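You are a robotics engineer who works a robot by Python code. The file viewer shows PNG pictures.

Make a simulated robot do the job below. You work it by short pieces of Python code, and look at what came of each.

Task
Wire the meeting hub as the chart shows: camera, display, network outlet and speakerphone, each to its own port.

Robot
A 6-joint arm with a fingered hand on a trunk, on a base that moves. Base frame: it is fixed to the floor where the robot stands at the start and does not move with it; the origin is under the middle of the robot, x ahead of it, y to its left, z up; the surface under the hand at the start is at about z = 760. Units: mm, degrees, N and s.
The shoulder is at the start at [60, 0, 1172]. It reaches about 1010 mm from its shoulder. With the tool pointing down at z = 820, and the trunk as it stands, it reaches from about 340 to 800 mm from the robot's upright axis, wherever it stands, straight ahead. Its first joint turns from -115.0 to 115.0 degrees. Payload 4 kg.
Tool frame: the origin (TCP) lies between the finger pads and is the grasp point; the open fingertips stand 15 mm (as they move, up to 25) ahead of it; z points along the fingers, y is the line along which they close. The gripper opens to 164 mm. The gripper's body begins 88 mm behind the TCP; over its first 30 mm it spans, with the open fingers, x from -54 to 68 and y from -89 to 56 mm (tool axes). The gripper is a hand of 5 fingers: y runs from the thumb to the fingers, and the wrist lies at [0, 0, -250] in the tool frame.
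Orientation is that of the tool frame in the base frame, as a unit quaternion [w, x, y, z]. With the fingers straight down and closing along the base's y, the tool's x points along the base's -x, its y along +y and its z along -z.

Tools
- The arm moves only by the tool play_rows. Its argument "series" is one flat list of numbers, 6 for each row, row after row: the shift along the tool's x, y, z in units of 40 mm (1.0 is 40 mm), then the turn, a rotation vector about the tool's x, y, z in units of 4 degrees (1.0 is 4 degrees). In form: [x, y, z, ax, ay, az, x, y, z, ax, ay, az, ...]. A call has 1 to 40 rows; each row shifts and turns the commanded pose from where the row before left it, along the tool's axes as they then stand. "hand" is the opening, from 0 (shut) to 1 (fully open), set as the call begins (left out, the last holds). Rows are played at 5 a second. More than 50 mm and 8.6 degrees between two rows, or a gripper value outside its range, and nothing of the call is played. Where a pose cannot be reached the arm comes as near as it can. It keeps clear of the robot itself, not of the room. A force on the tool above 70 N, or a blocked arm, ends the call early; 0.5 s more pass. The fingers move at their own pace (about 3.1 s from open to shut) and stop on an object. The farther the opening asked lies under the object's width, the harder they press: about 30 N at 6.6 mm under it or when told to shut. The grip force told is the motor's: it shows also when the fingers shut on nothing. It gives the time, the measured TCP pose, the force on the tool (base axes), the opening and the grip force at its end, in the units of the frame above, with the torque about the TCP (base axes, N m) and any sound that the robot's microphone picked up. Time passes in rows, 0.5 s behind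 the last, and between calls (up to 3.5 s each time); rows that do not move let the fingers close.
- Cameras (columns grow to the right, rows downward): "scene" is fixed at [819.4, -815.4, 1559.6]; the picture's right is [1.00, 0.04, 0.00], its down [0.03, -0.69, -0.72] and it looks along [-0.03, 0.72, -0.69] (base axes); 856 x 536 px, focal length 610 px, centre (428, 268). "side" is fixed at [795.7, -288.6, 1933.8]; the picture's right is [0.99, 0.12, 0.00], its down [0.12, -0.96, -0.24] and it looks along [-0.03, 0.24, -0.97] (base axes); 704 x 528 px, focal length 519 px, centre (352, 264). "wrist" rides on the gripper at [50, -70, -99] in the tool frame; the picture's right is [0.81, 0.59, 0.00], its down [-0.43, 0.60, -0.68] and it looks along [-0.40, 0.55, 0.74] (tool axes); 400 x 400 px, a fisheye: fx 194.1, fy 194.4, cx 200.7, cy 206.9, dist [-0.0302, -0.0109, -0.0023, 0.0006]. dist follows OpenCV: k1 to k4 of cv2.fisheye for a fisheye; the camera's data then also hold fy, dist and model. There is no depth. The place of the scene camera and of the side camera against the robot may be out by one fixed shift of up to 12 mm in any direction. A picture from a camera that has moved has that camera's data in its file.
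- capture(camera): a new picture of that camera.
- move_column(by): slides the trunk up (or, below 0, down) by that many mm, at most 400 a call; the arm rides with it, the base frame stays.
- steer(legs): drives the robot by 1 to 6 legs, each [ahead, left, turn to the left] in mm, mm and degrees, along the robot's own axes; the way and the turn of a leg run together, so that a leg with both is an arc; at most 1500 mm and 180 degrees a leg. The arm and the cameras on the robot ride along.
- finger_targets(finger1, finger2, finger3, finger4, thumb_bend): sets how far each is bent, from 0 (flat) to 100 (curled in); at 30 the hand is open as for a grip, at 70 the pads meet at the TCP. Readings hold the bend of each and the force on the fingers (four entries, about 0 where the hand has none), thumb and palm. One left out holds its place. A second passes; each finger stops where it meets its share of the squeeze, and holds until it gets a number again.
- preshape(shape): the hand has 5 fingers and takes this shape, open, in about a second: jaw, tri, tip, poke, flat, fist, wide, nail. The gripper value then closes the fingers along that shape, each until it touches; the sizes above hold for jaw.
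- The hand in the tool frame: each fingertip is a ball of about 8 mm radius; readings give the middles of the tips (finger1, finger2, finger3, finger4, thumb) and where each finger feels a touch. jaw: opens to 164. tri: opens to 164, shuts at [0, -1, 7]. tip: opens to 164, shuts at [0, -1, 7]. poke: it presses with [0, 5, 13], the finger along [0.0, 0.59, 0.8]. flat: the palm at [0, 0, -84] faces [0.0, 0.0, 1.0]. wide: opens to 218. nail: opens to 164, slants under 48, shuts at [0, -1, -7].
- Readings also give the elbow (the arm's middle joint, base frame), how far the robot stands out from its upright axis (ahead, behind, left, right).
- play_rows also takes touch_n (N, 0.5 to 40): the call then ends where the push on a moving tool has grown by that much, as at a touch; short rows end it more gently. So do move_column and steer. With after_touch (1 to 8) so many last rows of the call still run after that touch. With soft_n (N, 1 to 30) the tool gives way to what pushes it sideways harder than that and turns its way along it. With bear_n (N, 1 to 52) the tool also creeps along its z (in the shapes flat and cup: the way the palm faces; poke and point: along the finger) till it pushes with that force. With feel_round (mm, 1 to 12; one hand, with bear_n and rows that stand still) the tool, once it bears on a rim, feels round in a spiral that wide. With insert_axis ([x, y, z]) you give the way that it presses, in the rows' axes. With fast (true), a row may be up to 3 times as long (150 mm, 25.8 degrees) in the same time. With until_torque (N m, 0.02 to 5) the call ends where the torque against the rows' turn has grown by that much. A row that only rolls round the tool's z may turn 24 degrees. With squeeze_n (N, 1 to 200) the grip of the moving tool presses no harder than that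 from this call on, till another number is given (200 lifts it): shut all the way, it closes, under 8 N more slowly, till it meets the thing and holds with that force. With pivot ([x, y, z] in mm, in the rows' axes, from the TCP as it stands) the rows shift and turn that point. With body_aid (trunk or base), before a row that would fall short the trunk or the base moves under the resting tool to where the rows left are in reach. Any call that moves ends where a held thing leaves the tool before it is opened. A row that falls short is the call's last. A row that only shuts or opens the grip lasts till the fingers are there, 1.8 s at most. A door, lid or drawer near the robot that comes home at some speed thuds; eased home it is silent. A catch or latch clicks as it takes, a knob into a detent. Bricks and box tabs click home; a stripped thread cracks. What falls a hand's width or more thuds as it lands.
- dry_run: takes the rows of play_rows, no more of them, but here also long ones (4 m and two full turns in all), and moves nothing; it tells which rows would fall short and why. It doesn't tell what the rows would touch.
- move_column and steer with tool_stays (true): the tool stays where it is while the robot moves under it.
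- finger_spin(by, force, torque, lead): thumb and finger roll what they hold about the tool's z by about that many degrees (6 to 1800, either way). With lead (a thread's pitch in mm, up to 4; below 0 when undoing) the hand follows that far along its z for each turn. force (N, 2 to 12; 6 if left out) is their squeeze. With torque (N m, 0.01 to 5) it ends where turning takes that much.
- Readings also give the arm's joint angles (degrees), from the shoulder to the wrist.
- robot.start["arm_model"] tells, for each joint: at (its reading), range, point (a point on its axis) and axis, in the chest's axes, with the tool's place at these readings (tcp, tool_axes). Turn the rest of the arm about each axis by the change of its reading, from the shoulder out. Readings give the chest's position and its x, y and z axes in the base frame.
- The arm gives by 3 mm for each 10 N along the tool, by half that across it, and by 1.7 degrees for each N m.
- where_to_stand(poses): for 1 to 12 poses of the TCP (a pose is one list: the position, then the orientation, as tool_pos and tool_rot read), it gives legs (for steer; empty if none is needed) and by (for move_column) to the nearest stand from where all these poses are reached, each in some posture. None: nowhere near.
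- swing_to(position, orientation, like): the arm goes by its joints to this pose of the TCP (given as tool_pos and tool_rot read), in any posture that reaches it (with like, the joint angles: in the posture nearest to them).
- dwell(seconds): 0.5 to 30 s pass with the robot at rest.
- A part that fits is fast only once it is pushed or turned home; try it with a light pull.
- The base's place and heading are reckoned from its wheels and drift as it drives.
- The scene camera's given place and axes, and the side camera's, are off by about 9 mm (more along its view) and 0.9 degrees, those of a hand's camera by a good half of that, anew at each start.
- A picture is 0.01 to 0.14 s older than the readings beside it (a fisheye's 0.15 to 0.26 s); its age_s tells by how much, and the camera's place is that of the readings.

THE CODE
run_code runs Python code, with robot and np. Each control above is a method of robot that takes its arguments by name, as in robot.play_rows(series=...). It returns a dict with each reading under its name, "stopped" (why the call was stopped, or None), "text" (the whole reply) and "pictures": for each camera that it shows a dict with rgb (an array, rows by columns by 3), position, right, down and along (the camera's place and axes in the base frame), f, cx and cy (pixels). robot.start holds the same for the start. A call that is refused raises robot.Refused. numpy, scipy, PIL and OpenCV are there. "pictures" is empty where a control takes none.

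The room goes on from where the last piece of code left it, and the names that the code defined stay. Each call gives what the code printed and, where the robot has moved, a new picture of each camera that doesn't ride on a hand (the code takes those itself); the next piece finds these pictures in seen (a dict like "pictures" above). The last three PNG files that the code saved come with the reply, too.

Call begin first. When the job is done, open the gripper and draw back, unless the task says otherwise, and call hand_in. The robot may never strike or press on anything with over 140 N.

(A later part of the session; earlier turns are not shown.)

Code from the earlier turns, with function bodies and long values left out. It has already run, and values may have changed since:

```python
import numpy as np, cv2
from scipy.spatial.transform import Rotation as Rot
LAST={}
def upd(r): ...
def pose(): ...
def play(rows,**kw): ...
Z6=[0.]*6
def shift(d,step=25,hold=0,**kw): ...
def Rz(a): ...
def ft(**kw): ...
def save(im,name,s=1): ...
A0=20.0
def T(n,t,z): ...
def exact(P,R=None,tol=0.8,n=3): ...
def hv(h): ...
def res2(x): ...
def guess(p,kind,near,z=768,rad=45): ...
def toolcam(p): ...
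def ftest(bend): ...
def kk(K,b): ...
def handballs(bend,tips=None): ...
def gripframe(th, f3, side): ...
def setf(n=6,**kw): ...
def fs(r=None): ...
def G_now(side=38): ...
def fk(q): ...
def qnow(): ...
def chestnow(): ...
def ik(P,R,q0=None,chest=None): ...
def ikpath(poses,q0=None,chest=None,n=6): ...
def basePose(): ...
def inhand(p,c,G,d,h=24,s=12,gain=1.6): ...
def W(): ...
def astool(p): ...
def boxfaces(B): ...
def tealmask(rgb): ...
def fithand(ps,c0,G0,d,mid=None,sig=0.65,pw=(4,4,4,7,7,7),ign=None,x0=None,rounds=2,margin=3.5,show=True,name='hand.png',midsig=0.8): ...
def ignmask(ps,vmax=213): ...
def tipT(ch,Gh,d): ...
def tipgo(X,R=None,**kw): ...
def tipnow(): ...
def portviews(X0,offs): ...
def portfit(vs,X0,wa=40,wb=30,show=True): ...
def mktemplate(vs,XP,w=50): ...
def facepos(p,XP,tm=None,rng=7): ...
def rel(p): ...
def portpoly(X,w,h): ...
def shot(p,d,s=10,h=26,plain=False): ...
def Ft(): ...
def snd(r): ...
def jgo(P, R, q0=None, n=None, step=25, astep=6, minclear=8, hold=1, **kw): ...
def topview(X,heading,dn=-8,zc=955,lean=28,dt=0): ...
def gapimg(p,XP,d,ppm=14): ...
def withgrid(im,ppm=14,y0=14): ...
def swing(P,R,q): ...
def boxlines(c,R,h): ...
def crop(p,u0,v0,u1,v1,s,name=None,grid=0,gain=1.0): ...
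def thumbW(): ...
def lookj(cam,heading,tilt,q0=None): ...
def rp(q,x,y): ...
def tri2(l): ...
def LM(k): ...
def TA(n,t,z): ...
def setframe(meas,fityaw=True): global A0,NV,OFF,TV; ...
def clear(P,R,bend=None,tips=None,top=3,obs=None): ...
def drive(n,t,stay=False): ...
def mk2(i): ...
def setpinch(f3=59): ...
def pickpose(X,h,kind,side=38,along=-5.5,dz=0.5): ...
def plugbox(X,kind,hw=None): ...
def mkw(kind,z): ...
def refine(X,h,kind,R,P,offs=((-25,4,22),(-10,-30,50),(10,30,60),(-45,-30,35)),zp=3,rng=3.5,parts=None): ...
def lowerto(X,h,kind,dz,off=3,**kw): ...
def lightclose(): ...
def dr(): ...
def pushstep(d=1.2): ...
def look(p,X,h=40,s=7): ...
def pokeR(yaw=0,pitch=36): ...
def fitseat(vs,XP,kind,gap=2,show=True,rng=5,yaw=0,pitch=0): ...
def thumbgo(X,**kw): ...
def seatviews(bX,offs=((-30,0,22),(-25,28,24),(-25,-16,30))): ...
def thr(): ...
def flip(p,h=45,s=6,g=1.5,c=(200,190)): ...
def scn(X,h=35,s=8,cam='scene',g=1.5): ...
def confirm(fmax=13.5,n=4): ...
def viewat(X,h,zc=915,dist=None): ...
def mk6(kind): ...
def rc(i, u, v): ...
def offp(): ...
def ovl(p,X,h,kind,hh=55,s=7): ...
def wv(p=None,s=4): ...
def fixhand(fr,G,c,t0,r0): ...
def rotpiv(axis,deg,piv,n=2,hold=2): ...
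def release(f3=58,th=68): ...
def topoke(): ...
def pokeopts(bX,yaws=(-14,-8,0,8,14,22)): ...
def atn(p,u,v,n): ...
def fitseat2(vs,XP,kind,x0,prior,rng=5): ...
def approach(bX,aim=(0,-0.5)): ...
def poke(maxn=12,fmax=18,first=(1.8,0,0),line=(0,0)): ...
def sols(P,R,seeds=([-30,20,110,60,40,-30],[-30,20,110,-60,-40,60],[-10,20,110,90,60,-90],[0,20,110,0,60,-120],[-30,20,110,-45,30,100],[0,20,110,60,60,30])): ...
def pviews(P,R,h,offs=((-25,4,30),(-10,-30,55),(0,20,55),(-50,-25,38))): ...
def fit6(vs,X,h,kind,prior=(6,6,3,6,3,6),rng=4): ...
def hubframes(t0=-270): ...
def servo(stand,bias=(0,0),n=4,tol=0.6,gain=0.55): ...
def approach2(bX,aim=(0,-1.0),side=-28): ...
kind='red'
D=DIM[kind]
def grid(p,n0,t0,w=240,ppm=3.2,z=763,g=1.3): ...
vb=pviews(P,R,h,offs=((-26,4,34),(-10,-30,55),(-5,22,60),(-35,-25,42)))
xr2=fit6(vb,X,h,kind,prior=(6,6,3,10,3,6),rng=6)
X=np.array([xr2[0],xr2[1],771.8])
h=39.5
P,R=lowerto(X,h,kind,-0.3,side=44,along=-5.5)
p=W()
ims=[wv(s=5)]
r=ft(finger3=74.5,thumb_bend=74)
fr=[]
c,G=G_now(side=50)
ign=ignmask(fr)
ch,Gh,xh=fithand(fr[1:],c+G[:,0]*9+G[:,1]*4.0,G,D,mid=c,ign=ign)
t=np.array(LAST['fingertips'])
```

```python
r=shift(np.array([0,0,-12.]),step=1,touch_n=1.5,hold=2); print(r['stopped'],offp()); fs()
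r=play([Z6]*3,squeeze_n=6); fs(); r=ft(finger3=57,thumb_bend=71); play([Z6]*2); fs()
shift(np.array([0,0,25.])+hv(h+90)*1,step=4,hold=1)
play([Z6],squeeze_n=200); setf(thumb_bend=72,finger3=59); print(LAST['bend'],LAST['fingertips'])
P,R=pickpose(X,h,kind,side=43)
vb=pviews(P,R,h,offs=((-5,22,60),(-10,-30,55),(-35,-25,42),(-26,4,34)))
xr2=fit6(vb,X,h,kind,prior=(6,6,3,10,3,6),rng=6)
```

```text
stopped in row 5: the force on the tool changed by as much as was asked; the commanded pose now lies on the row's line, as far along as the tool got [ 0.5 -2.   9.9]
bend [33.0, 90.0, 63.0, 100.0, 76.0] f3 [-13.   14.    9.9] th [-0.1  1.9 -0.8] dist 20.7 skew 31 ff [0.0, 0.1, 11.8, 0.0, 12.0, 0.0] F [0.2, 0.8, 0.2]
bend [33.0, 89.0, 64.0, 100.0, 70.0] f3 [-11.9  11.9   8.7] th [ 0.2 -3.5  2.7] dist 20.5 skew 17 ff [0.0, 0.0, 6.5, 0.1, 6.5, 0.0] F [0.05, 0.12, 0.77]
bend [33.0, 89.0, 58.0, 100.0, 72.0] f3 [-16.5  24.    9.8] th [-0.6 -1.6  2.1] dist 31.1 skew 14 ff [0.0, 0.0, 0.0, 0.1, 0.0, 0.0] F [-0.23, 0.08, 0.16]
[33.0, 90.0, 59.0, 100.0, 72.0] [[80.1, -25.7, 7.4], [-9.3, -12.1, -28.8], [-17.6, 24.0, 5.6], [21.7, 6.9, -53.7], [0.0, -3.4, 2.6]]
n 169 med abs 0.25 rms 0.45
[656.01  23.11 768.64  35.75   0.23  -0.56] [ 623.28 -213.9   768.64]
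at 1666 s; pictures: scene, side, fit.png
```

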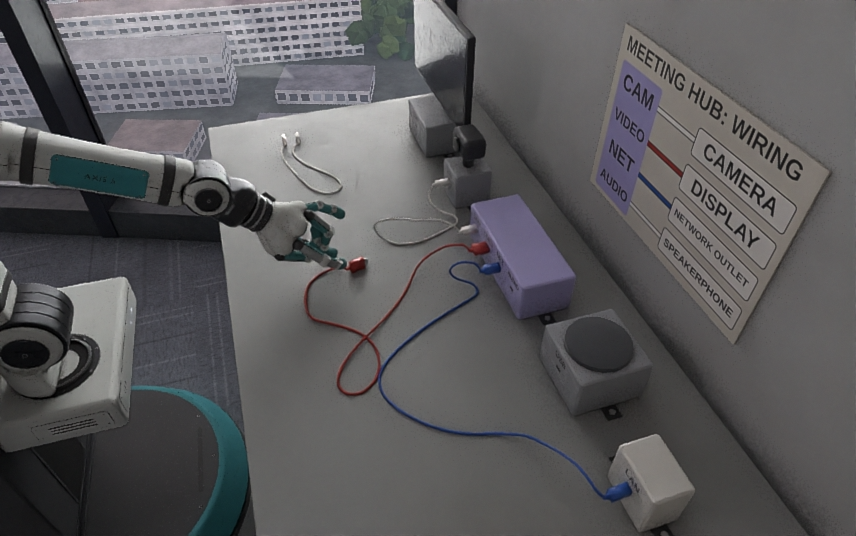

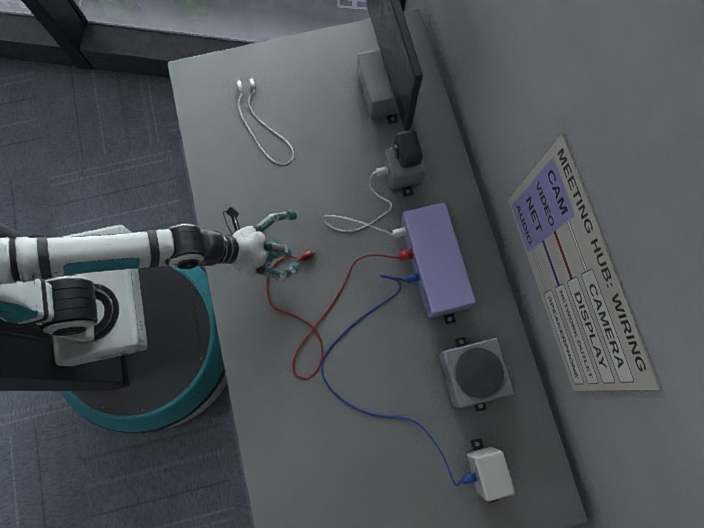

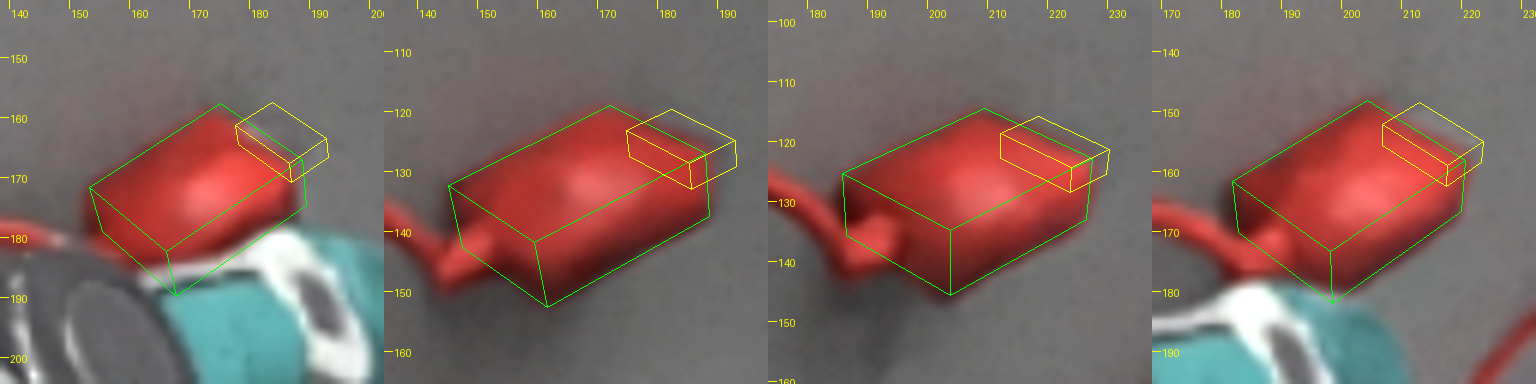

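```python
xr2=fit6(vb,[xr2[0]-2,xr2[1],771.3],xr2[3],kind,prior=(6,6,0.4,10,1,2),rng=4)
X=np.array([xr2[0],xr2[1],771.5]); h=37
P,R=lowerto(X,h,kind,-0.8,side=43,along=-4.5); print(Ft().round(1),LAST['finger forces'])
exact(P+hv(h+90)*0.5,R,tol=1.0,n=2); print(offp(),Ft().round(1),LAST['finger forces'])
ims=[ovl(W(),X,h,kind,hh=40,s=5)]
play([Z6],squeeze_n=12)
for i in range(2): r=ft(finger3=72); fs()
play([Z6]*2); ims.append(ovl(W(),X,h,kind,hh=40,s=5))
r=ft(finger3=74.5,thumb_bend=74); fs()
for sq in (17,23,30):
    play([Z6]*4,squeeze_n=sq); fs()
ims.append(ovl(W(),X,h,kind,hh=40,s=5))
save(np.hstack(ims),'w.png')
```

```text
n 169 med abs 0.26 rms 0.44
[655.48  23.24 769.09  35.8    0.14  -0.69] [ 622.84 -213.59  769.09]
lowered None off [3.26 6.03 1.6 ] [0.0, 0.0, 0.0, 0.0, 0.0, 0.0]
off [-3.13  0.21 -0.4 ]
[-0.2  0.1 -0. ] [0.0, 0.0, 0.1, 0.1, 0.0, 0.0]
[ 1.3 -0.5 -0.7] [-0.1 -0.5  0.1] [0.0, 0.0, 0.1, 0.0, 0.0, 0.0]
bend [33.0, 90.0, 62.0, 100.0, 72.0] f3 [-11.7  18.    8.9] th [-0.1 -2.5  1.5] dist 24.7 skew 17 ff [0.0, 0.0, 1.3, 0.0, 0.8, 0.0] F [0.21, 0.1, 0.22]
bend [33.0, 90.0, 61.0, 100.0, 75.0] f3 [-11.2  18.8  10.2] th [-0.1  1.6 -0.1] dist 22.9 skew 27 ff [0.0, 0.1, 5.7, 0.0, 4.1, 0.0] F [-0.05, 0.48, 1.25]
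bend [33.0, 90.0, 63.0, 100.0, 71.0] f3 [-10.4  16.3  10.3] th [ 0.1 -3.2  3.3] dist 23.2 skew 18 ff [0.0, 0.0, 3.3, 0.0, 3.0, 0.0] F [0.1, -0.35, 1.49]
bend [33.0, 90.0, 61.0, 100.0, 76.0] f3 [-11.6  20.1  10.9] th [-0.5  1.9 -0.3] dist 24.1 skew 28 ff [0.1, 0.1, 5.7, 0.0, 5.8, 0.1] F [0.27, -0.19, 0.31]
bend [33.0, 90.0, 63.0, 100.0, 73.0] f3 [-11.1  16.5  10. ] th [-0.3 -3.   3.7] dist 23.2 skew 16 ff [0.0, 0.0, 4.4, 0.0, 4.0, 0.0] F [-0.14, -0.07, 1.27]
bend [33.0, 90.0, 61.0, 100.0, 74.0] f3 [-12.2  19.1  10.5] th [-0.4  1.9 -0.7] dist 23.7 skew 28 ff [0.0, 0.0, 6.2, 0.0, 6.1, 0.0] F [-0.24, 0.14, 0.39]
at 1683 s; pictures: scene, side, fit.png, w.png
```

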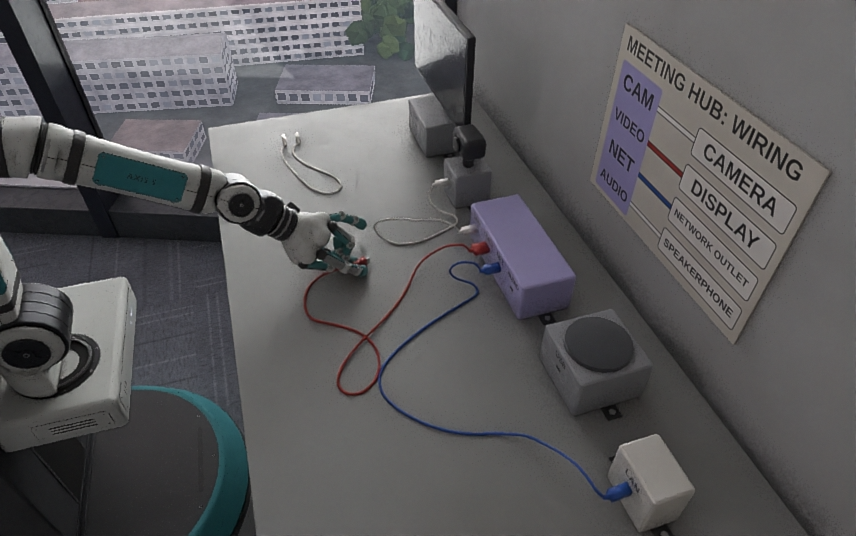

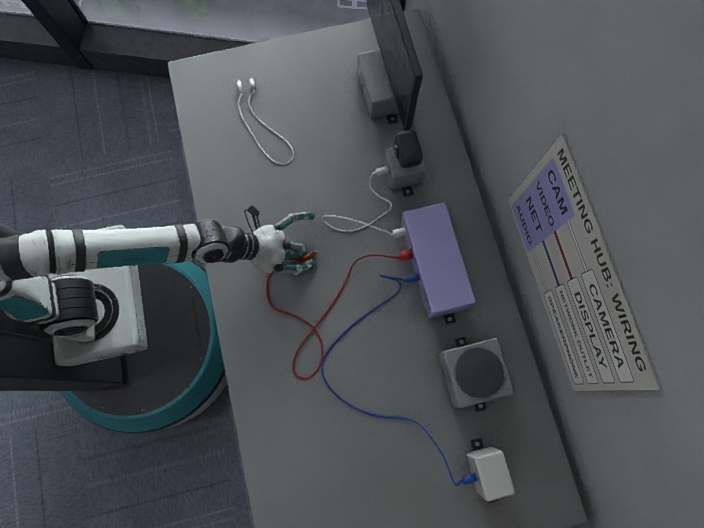

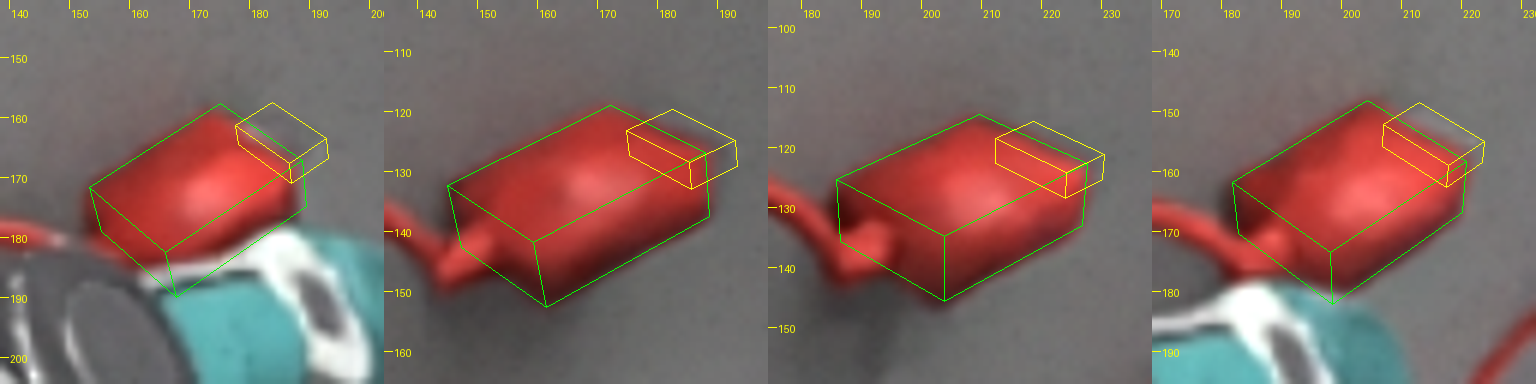

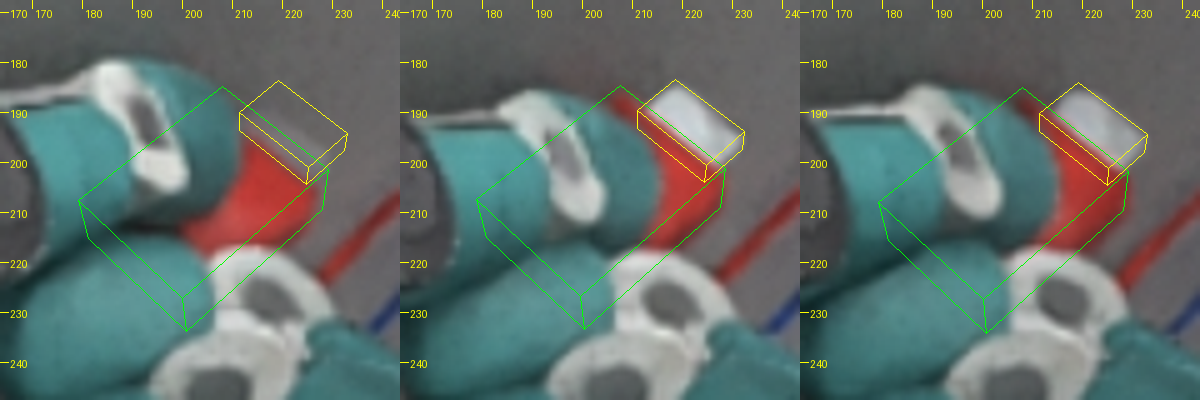

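```python
r=ft(finger3=75,thumb_bend=74); fs(); play([Z6]*3); fs(); ims=[wv(s=4)]
r=shift(np.array([0,0,8.]),step=2,hold=2); fs()
fr=[]
for i in range(3): play([Z6]*5); fs(); fr.append(W()); ims.append(wv(fr[-1],4))
save(np.hstack(ims),'w.png')
def ingrip(fr,side=48,t0=(3,0)):
    global c,G,ign,ch,Gh
    c,G=G_now(side=side); ign=ignmask(fr)
    ch,Gh,xh=fithand(fr,c+G[:,0]*t0[0]+G[:,1]*t0[1],G,D,mid=c,ign=ign); print(G.T@(ch-c),np.degrees(Rot.from_matrix(G.T@Gh).as_rotvec()))
    t=np.array(LAST['fingertips']); print('f3',Gh.T@(t[2]-ch),'th',Gh.T@(t[4]-ch))
ingrip(fr[1:])
```

```text
bend [33.0, 90.0, 62.0, 100.0, 75.0] f3 [-10.6  18.   10.1] th [ 0.1 -0.1  0.2] dist 23.2 skew 25 ff [0.1, 0.0, 7.9, 0.0, 7.8, 0.0] F [0.12, -0.07, 0.7]
bend [33.0, 90.0, 62.0, 100.0, 76.0] f3 [-10.   17.9   8.8] th [ 0.  -0.4 -1.7] dist 23.3 skew 27 ff [0.0, 0.0, 7.9, 0.0, 7.8, 0.0] F [-0.21, -0.21, 0.27]
bend [33.0, 90.0, 62.0, 100.0, 76.0] f3 [-10.   17.9   8.8] th [ 0.  -0.4 -1.7] dist 23.3 skew 27 ff [0.0, 0.1, 7.8, 0.0, 7.9, 0.1] F [0.11, 0.07, -0.18]
bend [33.0, 90.0, 62.0, 100.0, 76.0] f3 [-10.   17.9   8.8] th [ 0.  -0.4 -1.7] dist 23.3 skew 27 ff [0.0, 0.0, 7.8, 0.0, 7.9, 0.1] F [-0.23, 0.13, -0.23]
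bend [33.0, 90.0, 62.0, 100.0, 76.0] f3 [-10.   17.9   8.8] th [ 0.  -0.4 -1.7] dist 23.3 skew 27 ff [0.0, 0.0, 7.8, 0.0, 8.0, 0.0] F [0.11, 0.25, -0.34]
bend [33.0, 90.0, 62.0, 100.0, 76.0] f3 [-10.   17.9   8.8] th [ 0.  -0.4 -1.7] dist 23.3 skew 27 ff [0.0, 0.0, 7.8, 0.0, 7.9, 0.0] F [0.07, -0.09, -0.15]
x [ -0.73   1.33  -1.01 -12.29   5.55  -8.23] sd [0.23 0.18 0.68 0.62 0.51 0.3 ] cost 307.4 690
[ 2.27  1.33 -1.01] [-12.29   5.55  -8.23]
f3 [ -1.18   0.74 -10.9 ] th [-3.05 -4.36 11.81]
at 1689 s; pictures: scene, side, w.png, hand.png
```

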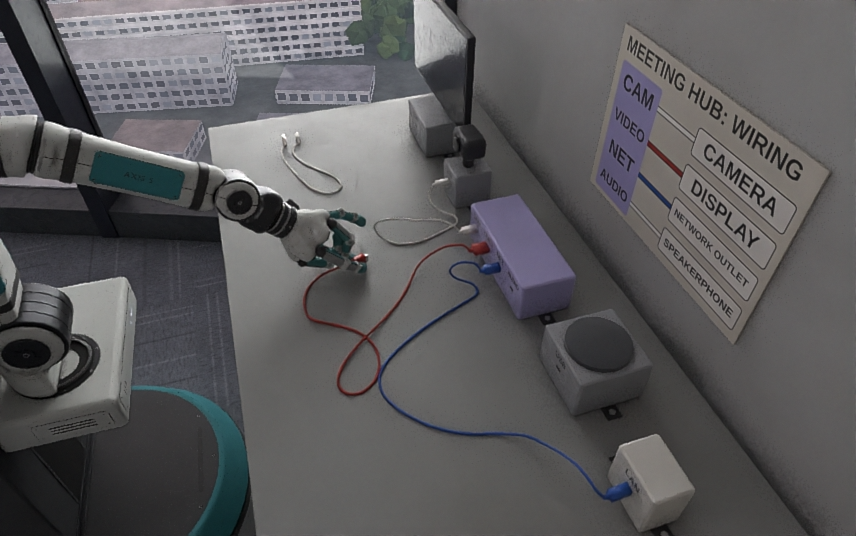

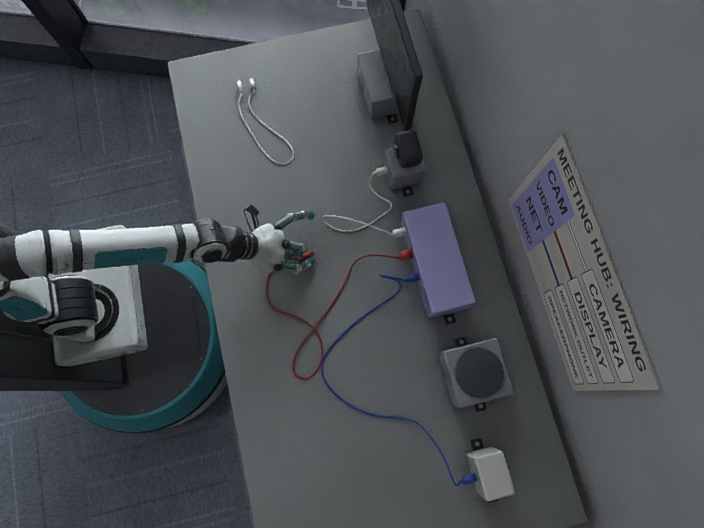

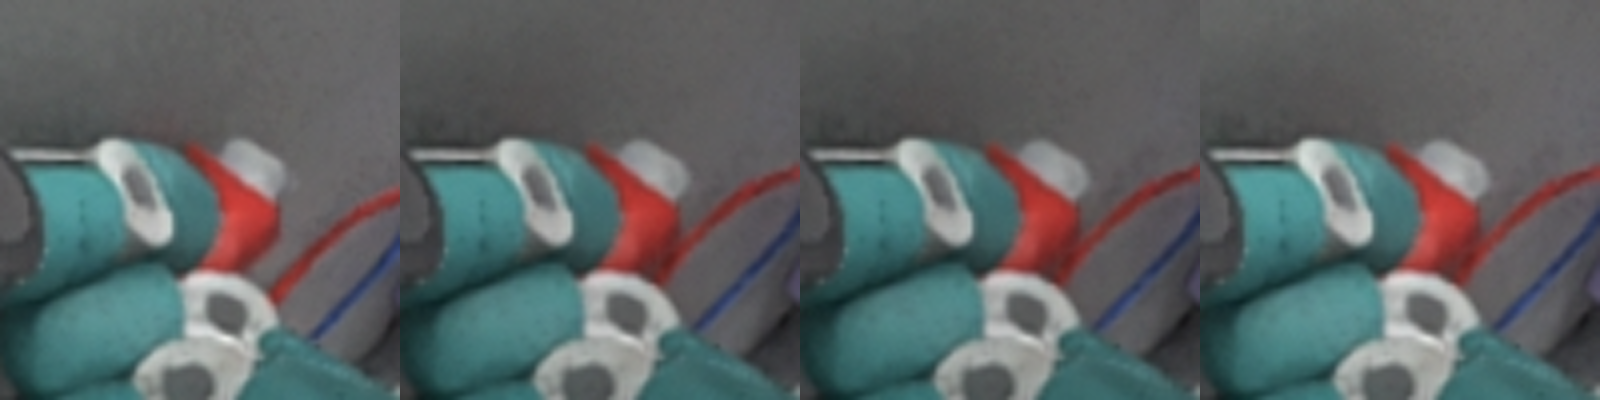

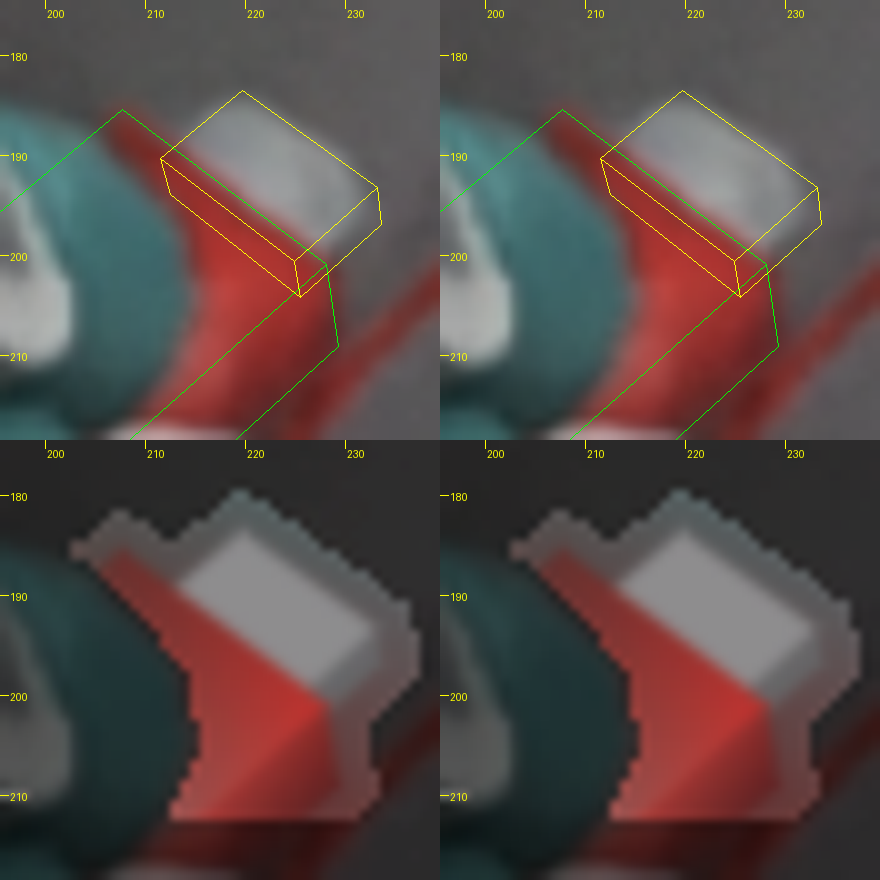

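```python
r=shift(np.array([0,0,6.]),step=2,hold=1)
r=ft(finger3=76,thumb_bend=73.2); fs(); fr=[]; ims=[]
for i in range(3): play([Z6]*5); fs(); fr.append(W()); ims.append(wv(fr[-1],4))
save(np.hstack(ims),'w.png'); ingrip(fr[1:],t0=(4,1.5))
```

```text
bend [33.0, 90.0, 71.0, 100.0, 70.0] f3 [-1.4  9.2  5.5] th [ -0.3 -11.7   8.1] dist 21.1 skew -7 ff [0.0, 0.0, 9.4, 0.0, 9.6, 0.1] F [0.04, 0.08, 0.08]
bend [33.0, 90.0, 68.0, 100.0, 70.0] f3 [-2.6 13.4  6.5] th [ 0.4 -7.5  6. ] dist 21.1 skew 1 ff [0.0, 0.1, 12.1, 0.1, 12.2, 0.0] F [0.01, 0.01, -0.19]
bend [33.0, 90.0, 68.0, 100.0, 70.0] f3 [-2.6 13.4  6.5] th [ 0.4 -7.5  6. ] dist 21.1 skew 1 ff [0.0, 0.0, 12.2, 0.0, 12.2, 0.0] F [0.23, 0.14, 0.13]
bend [33.0, 90.0, 68.0, 100.0, 70.0] f3 [-2.6 13.4  6.5] th [ 0.4 -7.5  6. ] dist 21.1 skew 1 ff [0.1, 0.0, 12.1, 0.1, 12.3, 0.0] F [-0.19, 0.0, -0.33]
x [ 0.61  4.84  1.11  2.54 -8.23  3.67] sd [0.5  0.67 0.59 0.77 0.84 0.77] cost 148.1 538
[4.61 6.34 1.11] [ 2.54 -8.23  3.67]
f3 [ -6.62  -6.47 -10.58] th [-3.57 -5.64 10.3 ]
at 1695 s; pictures: scene, side, w.png, hand.png
```

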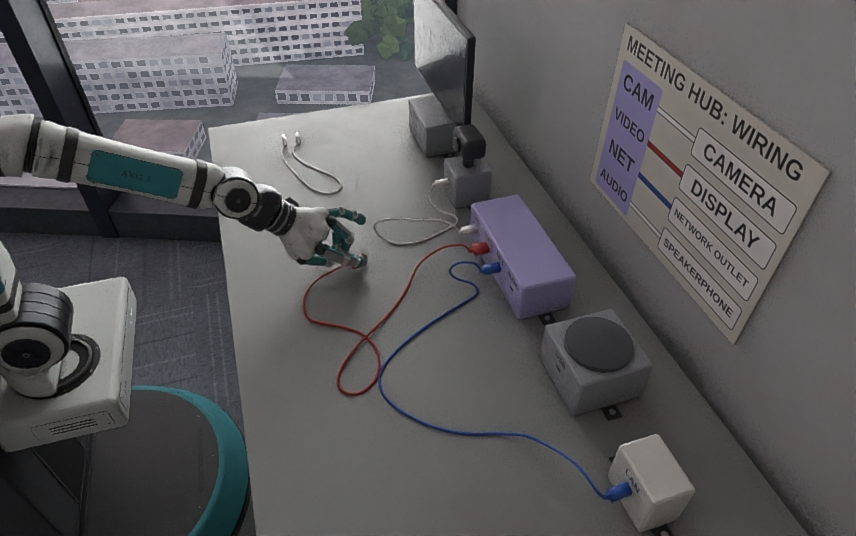

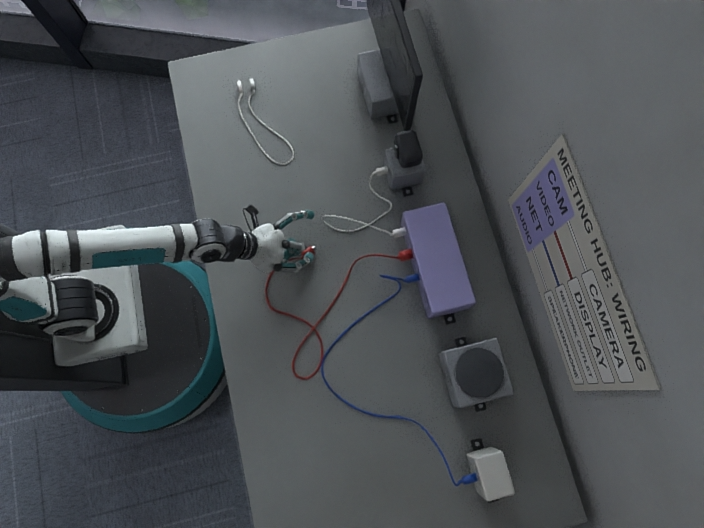

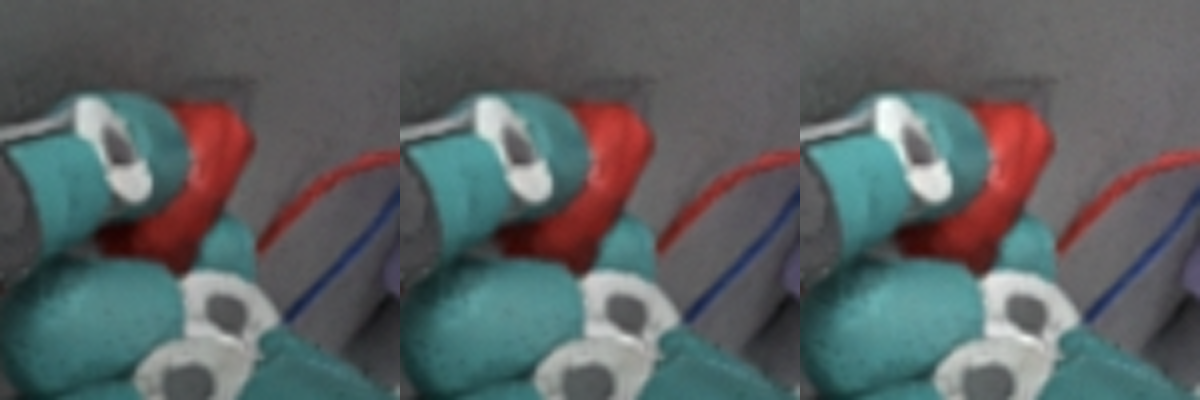

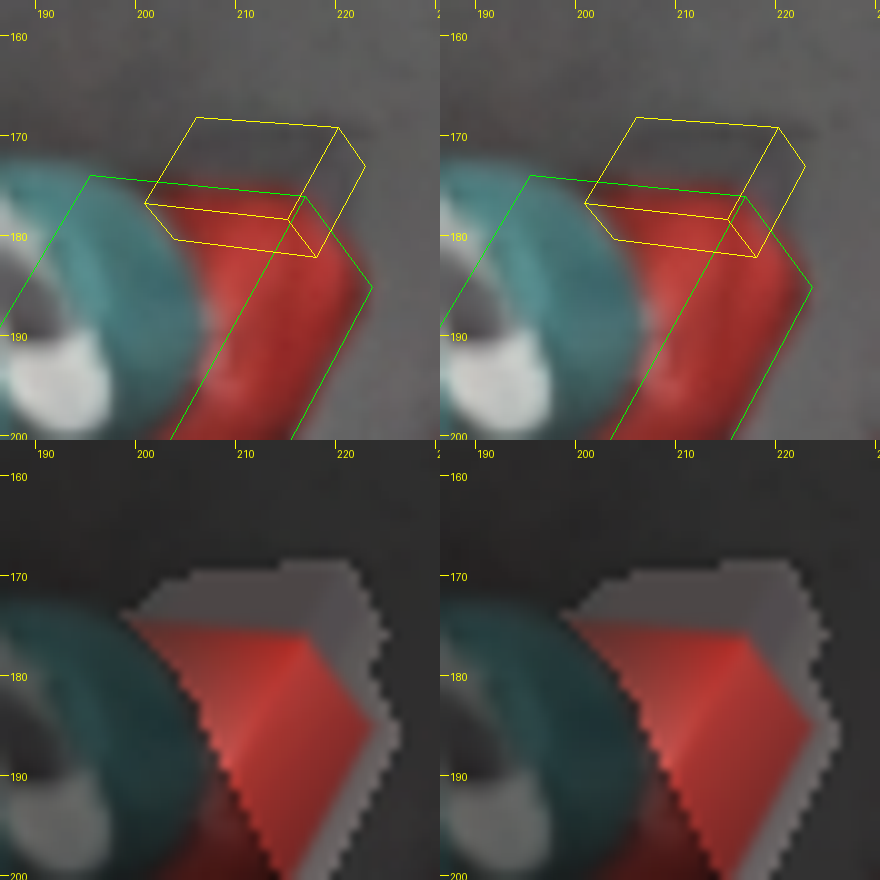

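```python
r=ft(finger3=75.3,thumb_bend=74.3); fs(); fr=[]; ims=[]
for i in range(3): play([Z6]*5); fs(); fr.append(W()); ims.append(wv(fr[-1],4))
save(np.hstack(ims),'w.png'); ingrip(fr[1:],t0=(4.5,3))
```

```text
bend [33.0, 90.0, 69.0, 100.0, 70.0] f3 [-1.6 11.6  5.9] th [ 0.3 -9.1  6.9] dist 20.8 skew -3 ff [0.1, 0.1, 12.1, 0.1, 12.1, 0.0] F [-0.24, -0.03, -0.48]
bend [33.0, 90.0, 69.0, 100.0, 70.0] f3 [-1.6 11.6  5.9] th [ 0.3 -9.1  6.9] dist 20.8 skew -3 ff [0.0, 0.0, 12.1, 0.0, 12.2, 0.0] F [0.08, 0.01, -0.02]
bend [33.0, 90.0, 69.0, 100.0, 70.0] f3 [-1.6 11.6  5.9] th [ 0.3 -9.1  6.9] dist 20.8 skew -3 ff [0.0, 0.1, 12.1, 0.1, 12.2, 0.0] F [0.21, -0.13, 0.09]
bend [33.0, 90.0, 69.0, 100.0, 70.0] f3 [-1.6 11.6  5.9] th [ 0.3 -9.1  6.9] dist 20.8 skew -3 ff [0.0, 0.0, 12.0, 0.1, 12.2, 0.1] F [-0.25, 0.14, -0.09]
x [ -1.43   1.97   1.51   9.5  -10.2    1.31] sd [0.49 0.69 0.51 0.7  0.76 0.72] cost 174.9 686
[3.07 4.97 1.51] [  9.5  -10.2    1.31]
f3 [ -5.19  -6.72 -10.21] th [-1.48 -3.34  9.99]
at 1699 s; pictures: scene, side, w.png, hand.png
```

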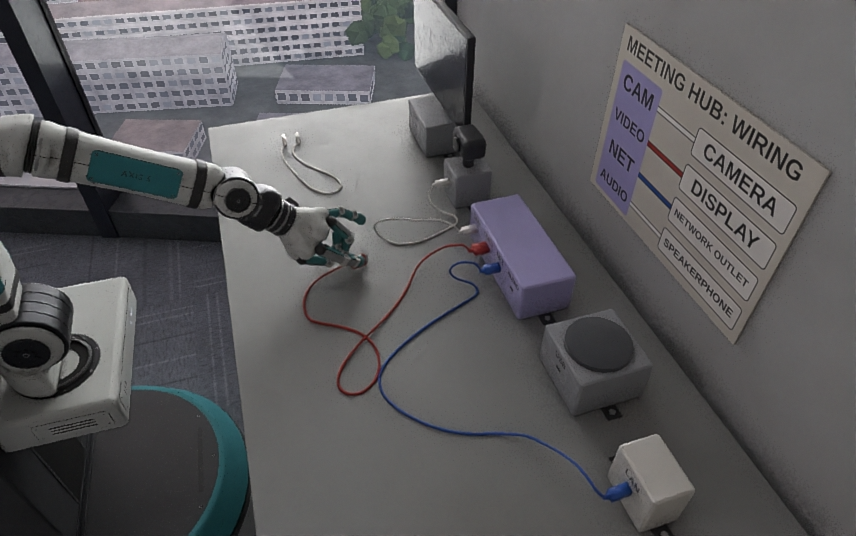

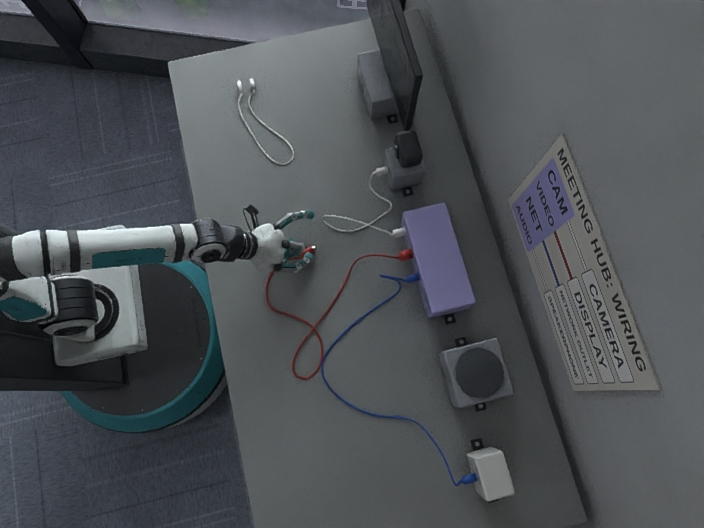

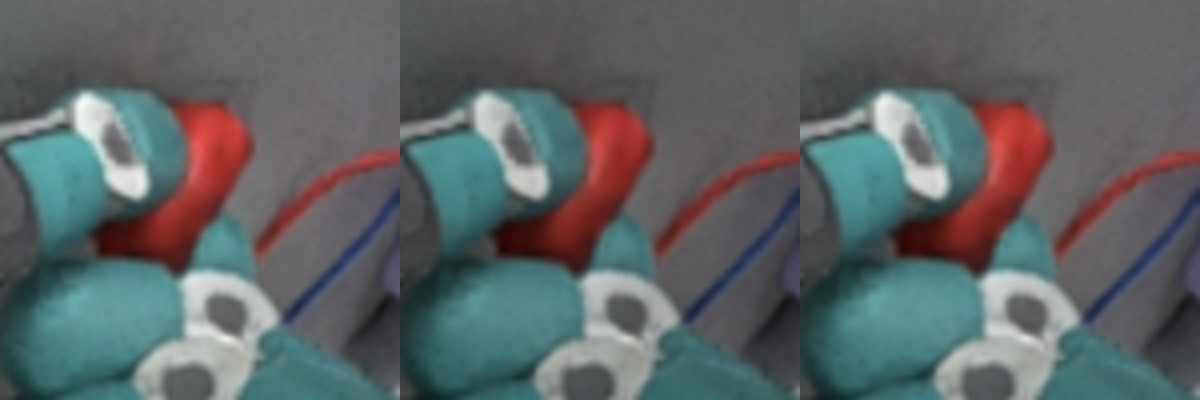

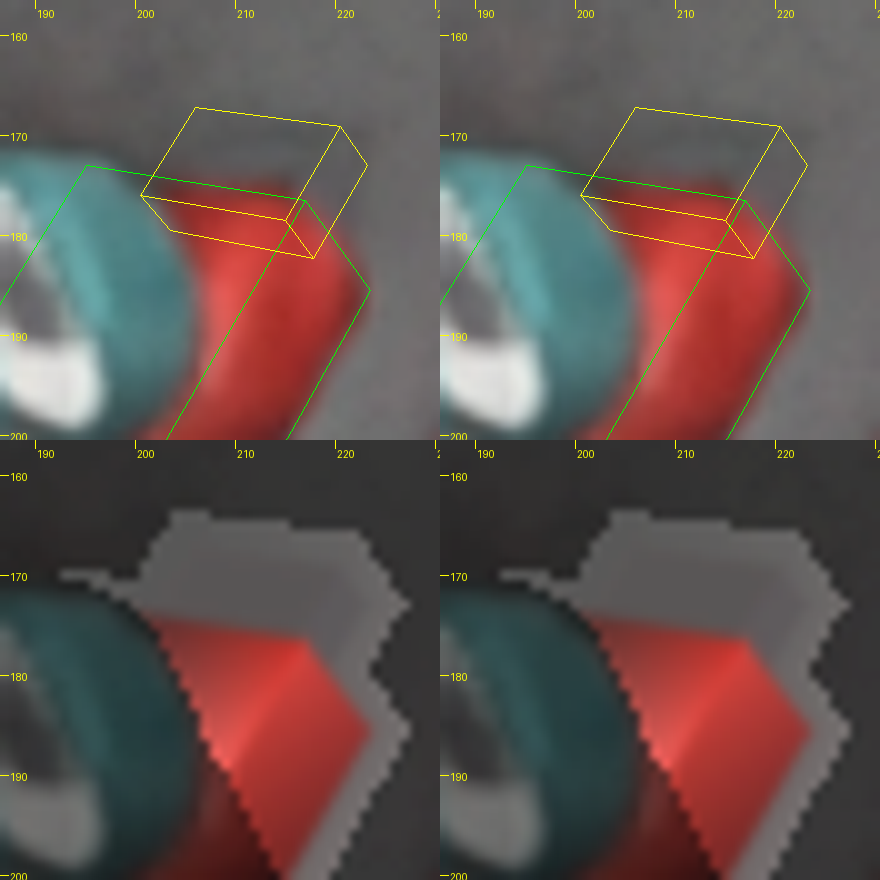

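```python
r=ft(finger3=74,thumb_bend=75); fs(); fr=[]; ims=[]
for i in range(3): play([Z6]*5); fs(); fr.append(W()); ims.append(wv(fr[-1],4))
save(np.hstack(ims),'w.png'); ingrip(fr[1:],t0=(4.5,3))
```

```text
bend [33.0, 90.0, 67.0, 100.0, 70.0] f3 [-5.  12.7  8.1] th [-0.4 -7.1  6.1] dist 20.4 skew 6 ff [0.0, 0.0, 10.2, 0.0, 10.4, 0.1] F [-0.3, 0.07, -0.25]
bend [33.0, 90.0, 67.0, 100.0, 70.0] f3 [-5.  12.7  8.1] th [-0.4 -7.1  6.1] dist 20.4 skew 6 ff [0.0, 0.0, 10.4, 0.1, 10.4, 0.1] F [0.09, -0.11, -0.42]
bend [33.0, 90.0, 67.0, 100.0, 70.0] f3 [-5.  12.7  8.1] th [-0.4 -7.1  6.1] dist 20.4 skew 6 ff [0.0, 0.1, 10.5, 0.0, 10.4, 0.1] F [0.02, 0.03, -0.24]
bend [33.0, 90.0, 67.0, 100.0, 70.0] f3 [-5.  12.7  8.1] th [-0.4 -7.1  6.1] dist 20.4 skew 6 ff [0.1, 0.0, 10.4, 0.0, 10.4, 0.0] F [-0.13, -0.21, -0.04]
x [ 0.15  3.47  1.19  5.94 -5.28  2.35] sd [0.46 0.58 0.62 0.7  0.99 0.67] cost 172.1 624
[4.65 6.47 1.19] [ 5.94 -5.28  2.35]
f3 [ -5.93  -7.37 -10.19] th [-4.01 -5.3  10.04]
at 1703 s; pictures: scene, side, w.png, hand.png
```

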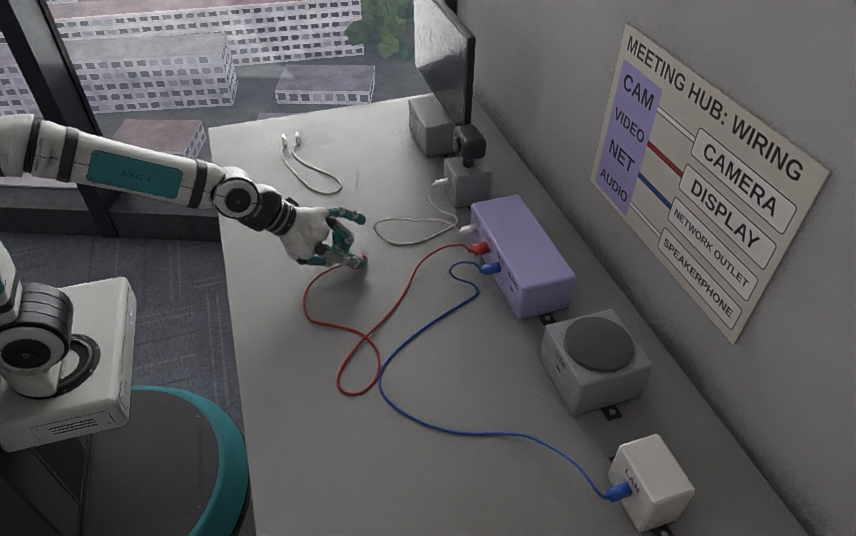

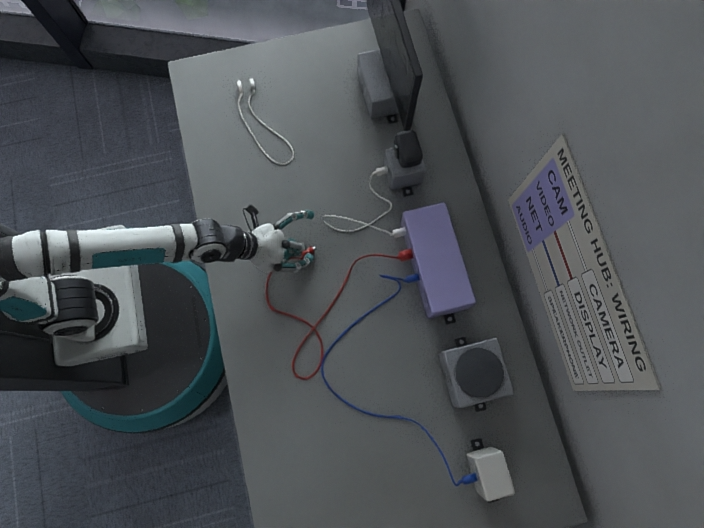

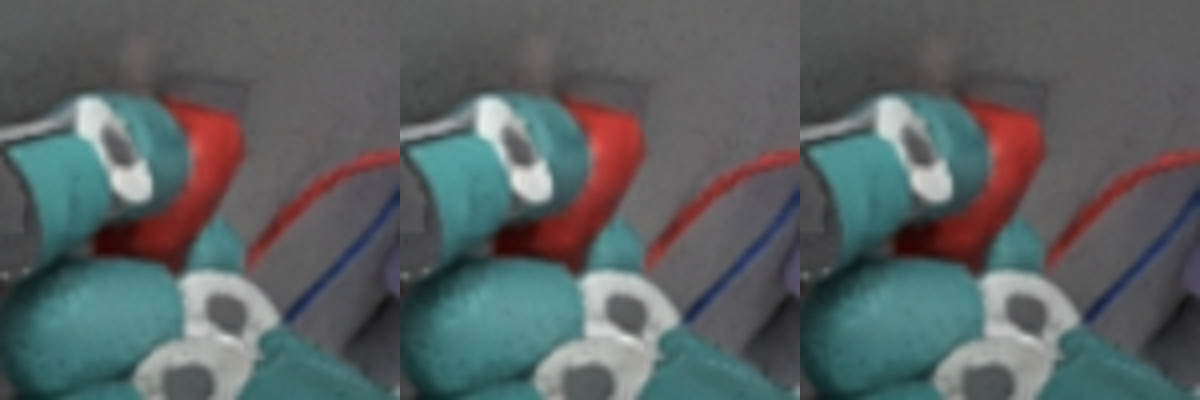

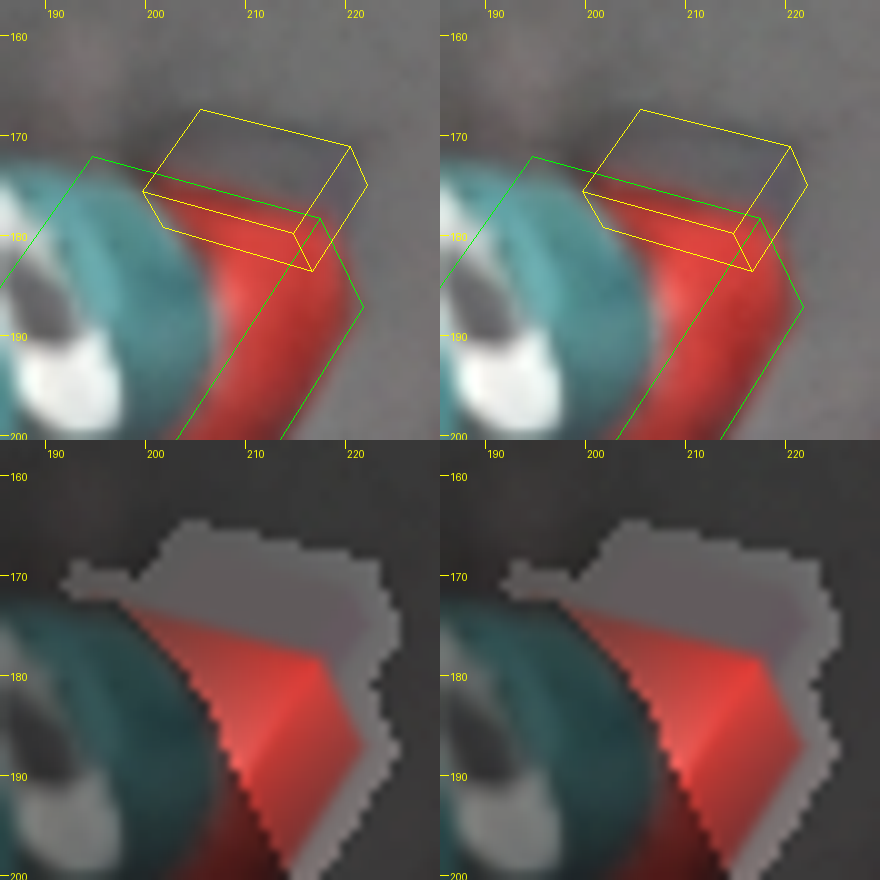

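```python
def dispclear(ch,Gh,b1s=(28,30,33,36,39,42)):
    tp=tipT(ch,Gh,D); Ri=Rz(A0)@Gh.T; print((Rz(A0).T@Ri).round(2)[:,2]); b=list(LAST['bend'])
    for b1 in b1s:
        b[0]=b1; print(b1,[[x for x in clear(LM('disp')+T(ins,0,-1)-Ri@tp,Ri,b,None,top=300) if x[1].startswith('f1')][0] for ins in (0,6,12)])
    print(clear(LM('disp')+T(10,0,-1)-Ri@tp,Ri,top=7)); print(LAST['touch'])
dispclear(ch,Gh)
```

```text
[ 0.75  0.62 -0.23]
28 [('disp', 'f1tip', 6.1), ('mon', 'f1tip', 4.3), ('mon', 'f1tip', 2.0)]
30 [('disp', 'f1tip', 4.5), ('disp', 'f1tip', 4.5), ('mon', 'f1tip', 3.6)]
33 [('disp', 'f1tip', 1.3), ('disp', 'f1tip', 1.3), ('disp', 'f1tip', 1.3)]
36 [('disp', 'f1tip', -1.8), ('disp', 'f1tip', -1.8), ('disp', 'f1tip', -1.8)]
39 [('disp', 'f1tip', -4.9), ('disp', 'f1tip', -4.9), ('disp', 'f1tip', -4.9)]
42 [('disp', 'f1tip', -8.1), ('disp', 'f1tip', -8.1), ('disp', 'f1tip', -8.1)]
[('table', 'f3prox', -1.0), ('table', 'f3mid', -1.0), ('disp', 'f1tip', 1.1), ('disp', 'f1mid', 6.2), ('mon', 'f1tip', 8.5), ('disp', 'f5tip', 8.5), ('disp', 'f3tip', 10.4)]
[None, None, [-3.4, 8.5, 5.0], None, [-1.0, -2.9, 8.7]]
at 1703 s; pictures: none, as the robot has not moved
```

```python
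r=ft(finger3=74.5,thumb_bend=77); fs(); fr=[]; ims=[]
for i in range(3): play([Z6]*5); fs(); fr.append(W()); ims.append(wv(fr[-1],4))
save(np.hstack(ims),'w.png'); ingrip(fr[1:],t0=(4.5,4)); dispclear(ch,Gh)
```

```text
bend [33.0, 90.0, 66.0, 100.0, 70.0] f3 [-3.8 14.5  8.1] th [-0.7 -6.7  5.9] dist 21.5 skew 6 ff [0.0, 0.0, 12.1, 0.1, 12.2, 0.1] F [0.25, -0.08, -0.22]
bend [33.0, 90.0, 66.0, 100.0, 70.0] f3 [-3.8 14.5  8.1] th [-0.7 -6.7  5.9] dist 21.5 skew 6 ff [0.0, 0.0, 12.1, 0.1, 12.0, 0.0] F [0.02, 0.0, -0.12]
bend [33.0, 90.0, 66.0, 100.0, 70.0] f3 [-3.8 14.5  8.1] th [-0.7 -6.7  5.9] dist 21.5 skew 6 ff [0.0, 0.0, 12.0, 0.0, 12.1, 0.0] F [-0.09, -0.19, 0.02]
bend [33.0, 90.0, 66.0, 100.0, 70.0] f3 [-3.8 14.5  8.1] th [-0.7 -6.7  5.9] dist 21.5 skew 6 ff [0.0, 0.0, 12.2, 0.1, 12.1, 0.0] F [-0.12, 0.01, -0.42]
x [ 0.35  3.09  1.19  6.16 -4.02 -1.09] sd [0.42 0.58 0.6  0.87 0.89 0.68] cost 154.7 644
[4.85 7.09 1.19] [ 6.16 -4.02 -1.09]
f3 [ -5.5   -8.42 -10.76] th [-4.01 -6.09 10.61]
[ 0.72  0.66 -0.22]
28 [('disp', 'f1tip', 1.7), ('disp', 'f1tip', 1.7), ('disp', 'f1tip', 1.7)]
30 [('disp', 'f1tip', 0.2), ('disp', 'f1tip', 0.2), ('disp', 'f1tip', 0.2)]
33 [('disp', 'f1tip', -2.6), ('disp', 'f1tip', -2.6), ('disp', 'f1tip', -2.6)]
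36 [('disp', 'f1tip', -5.4), ('disp', 'f1tip', -5.4), ('disp', 'f1tip', -5.4)]
39 [('disp', 'f1tip', -8.2), ('disp', 'f1tip', -8.2), ('disp', 'f1tip', -8.2)]
42 [('disp', 'f1tip', -11.0), ('disp', 'f1tip', -11.0), ('disp', 'f1tip', -11.0)]
[('disp', 'f1tip', -2.9), ('table', 'f3prox', 0.1), ('table', 'f3mid', 0.1), ('disp', 'f1mid', 2.3), ('disp', 'f5tip', 8.5), ('disp', 'f3tip', 10.0), ('mon', 'f1tip', 11.2)]
[None, None, [-3.1, 9.6, 7.3], None, [-1.0, -1.9, 7.2]]
at 1707 s; pictures: scene, side, w.png, hand.png
```

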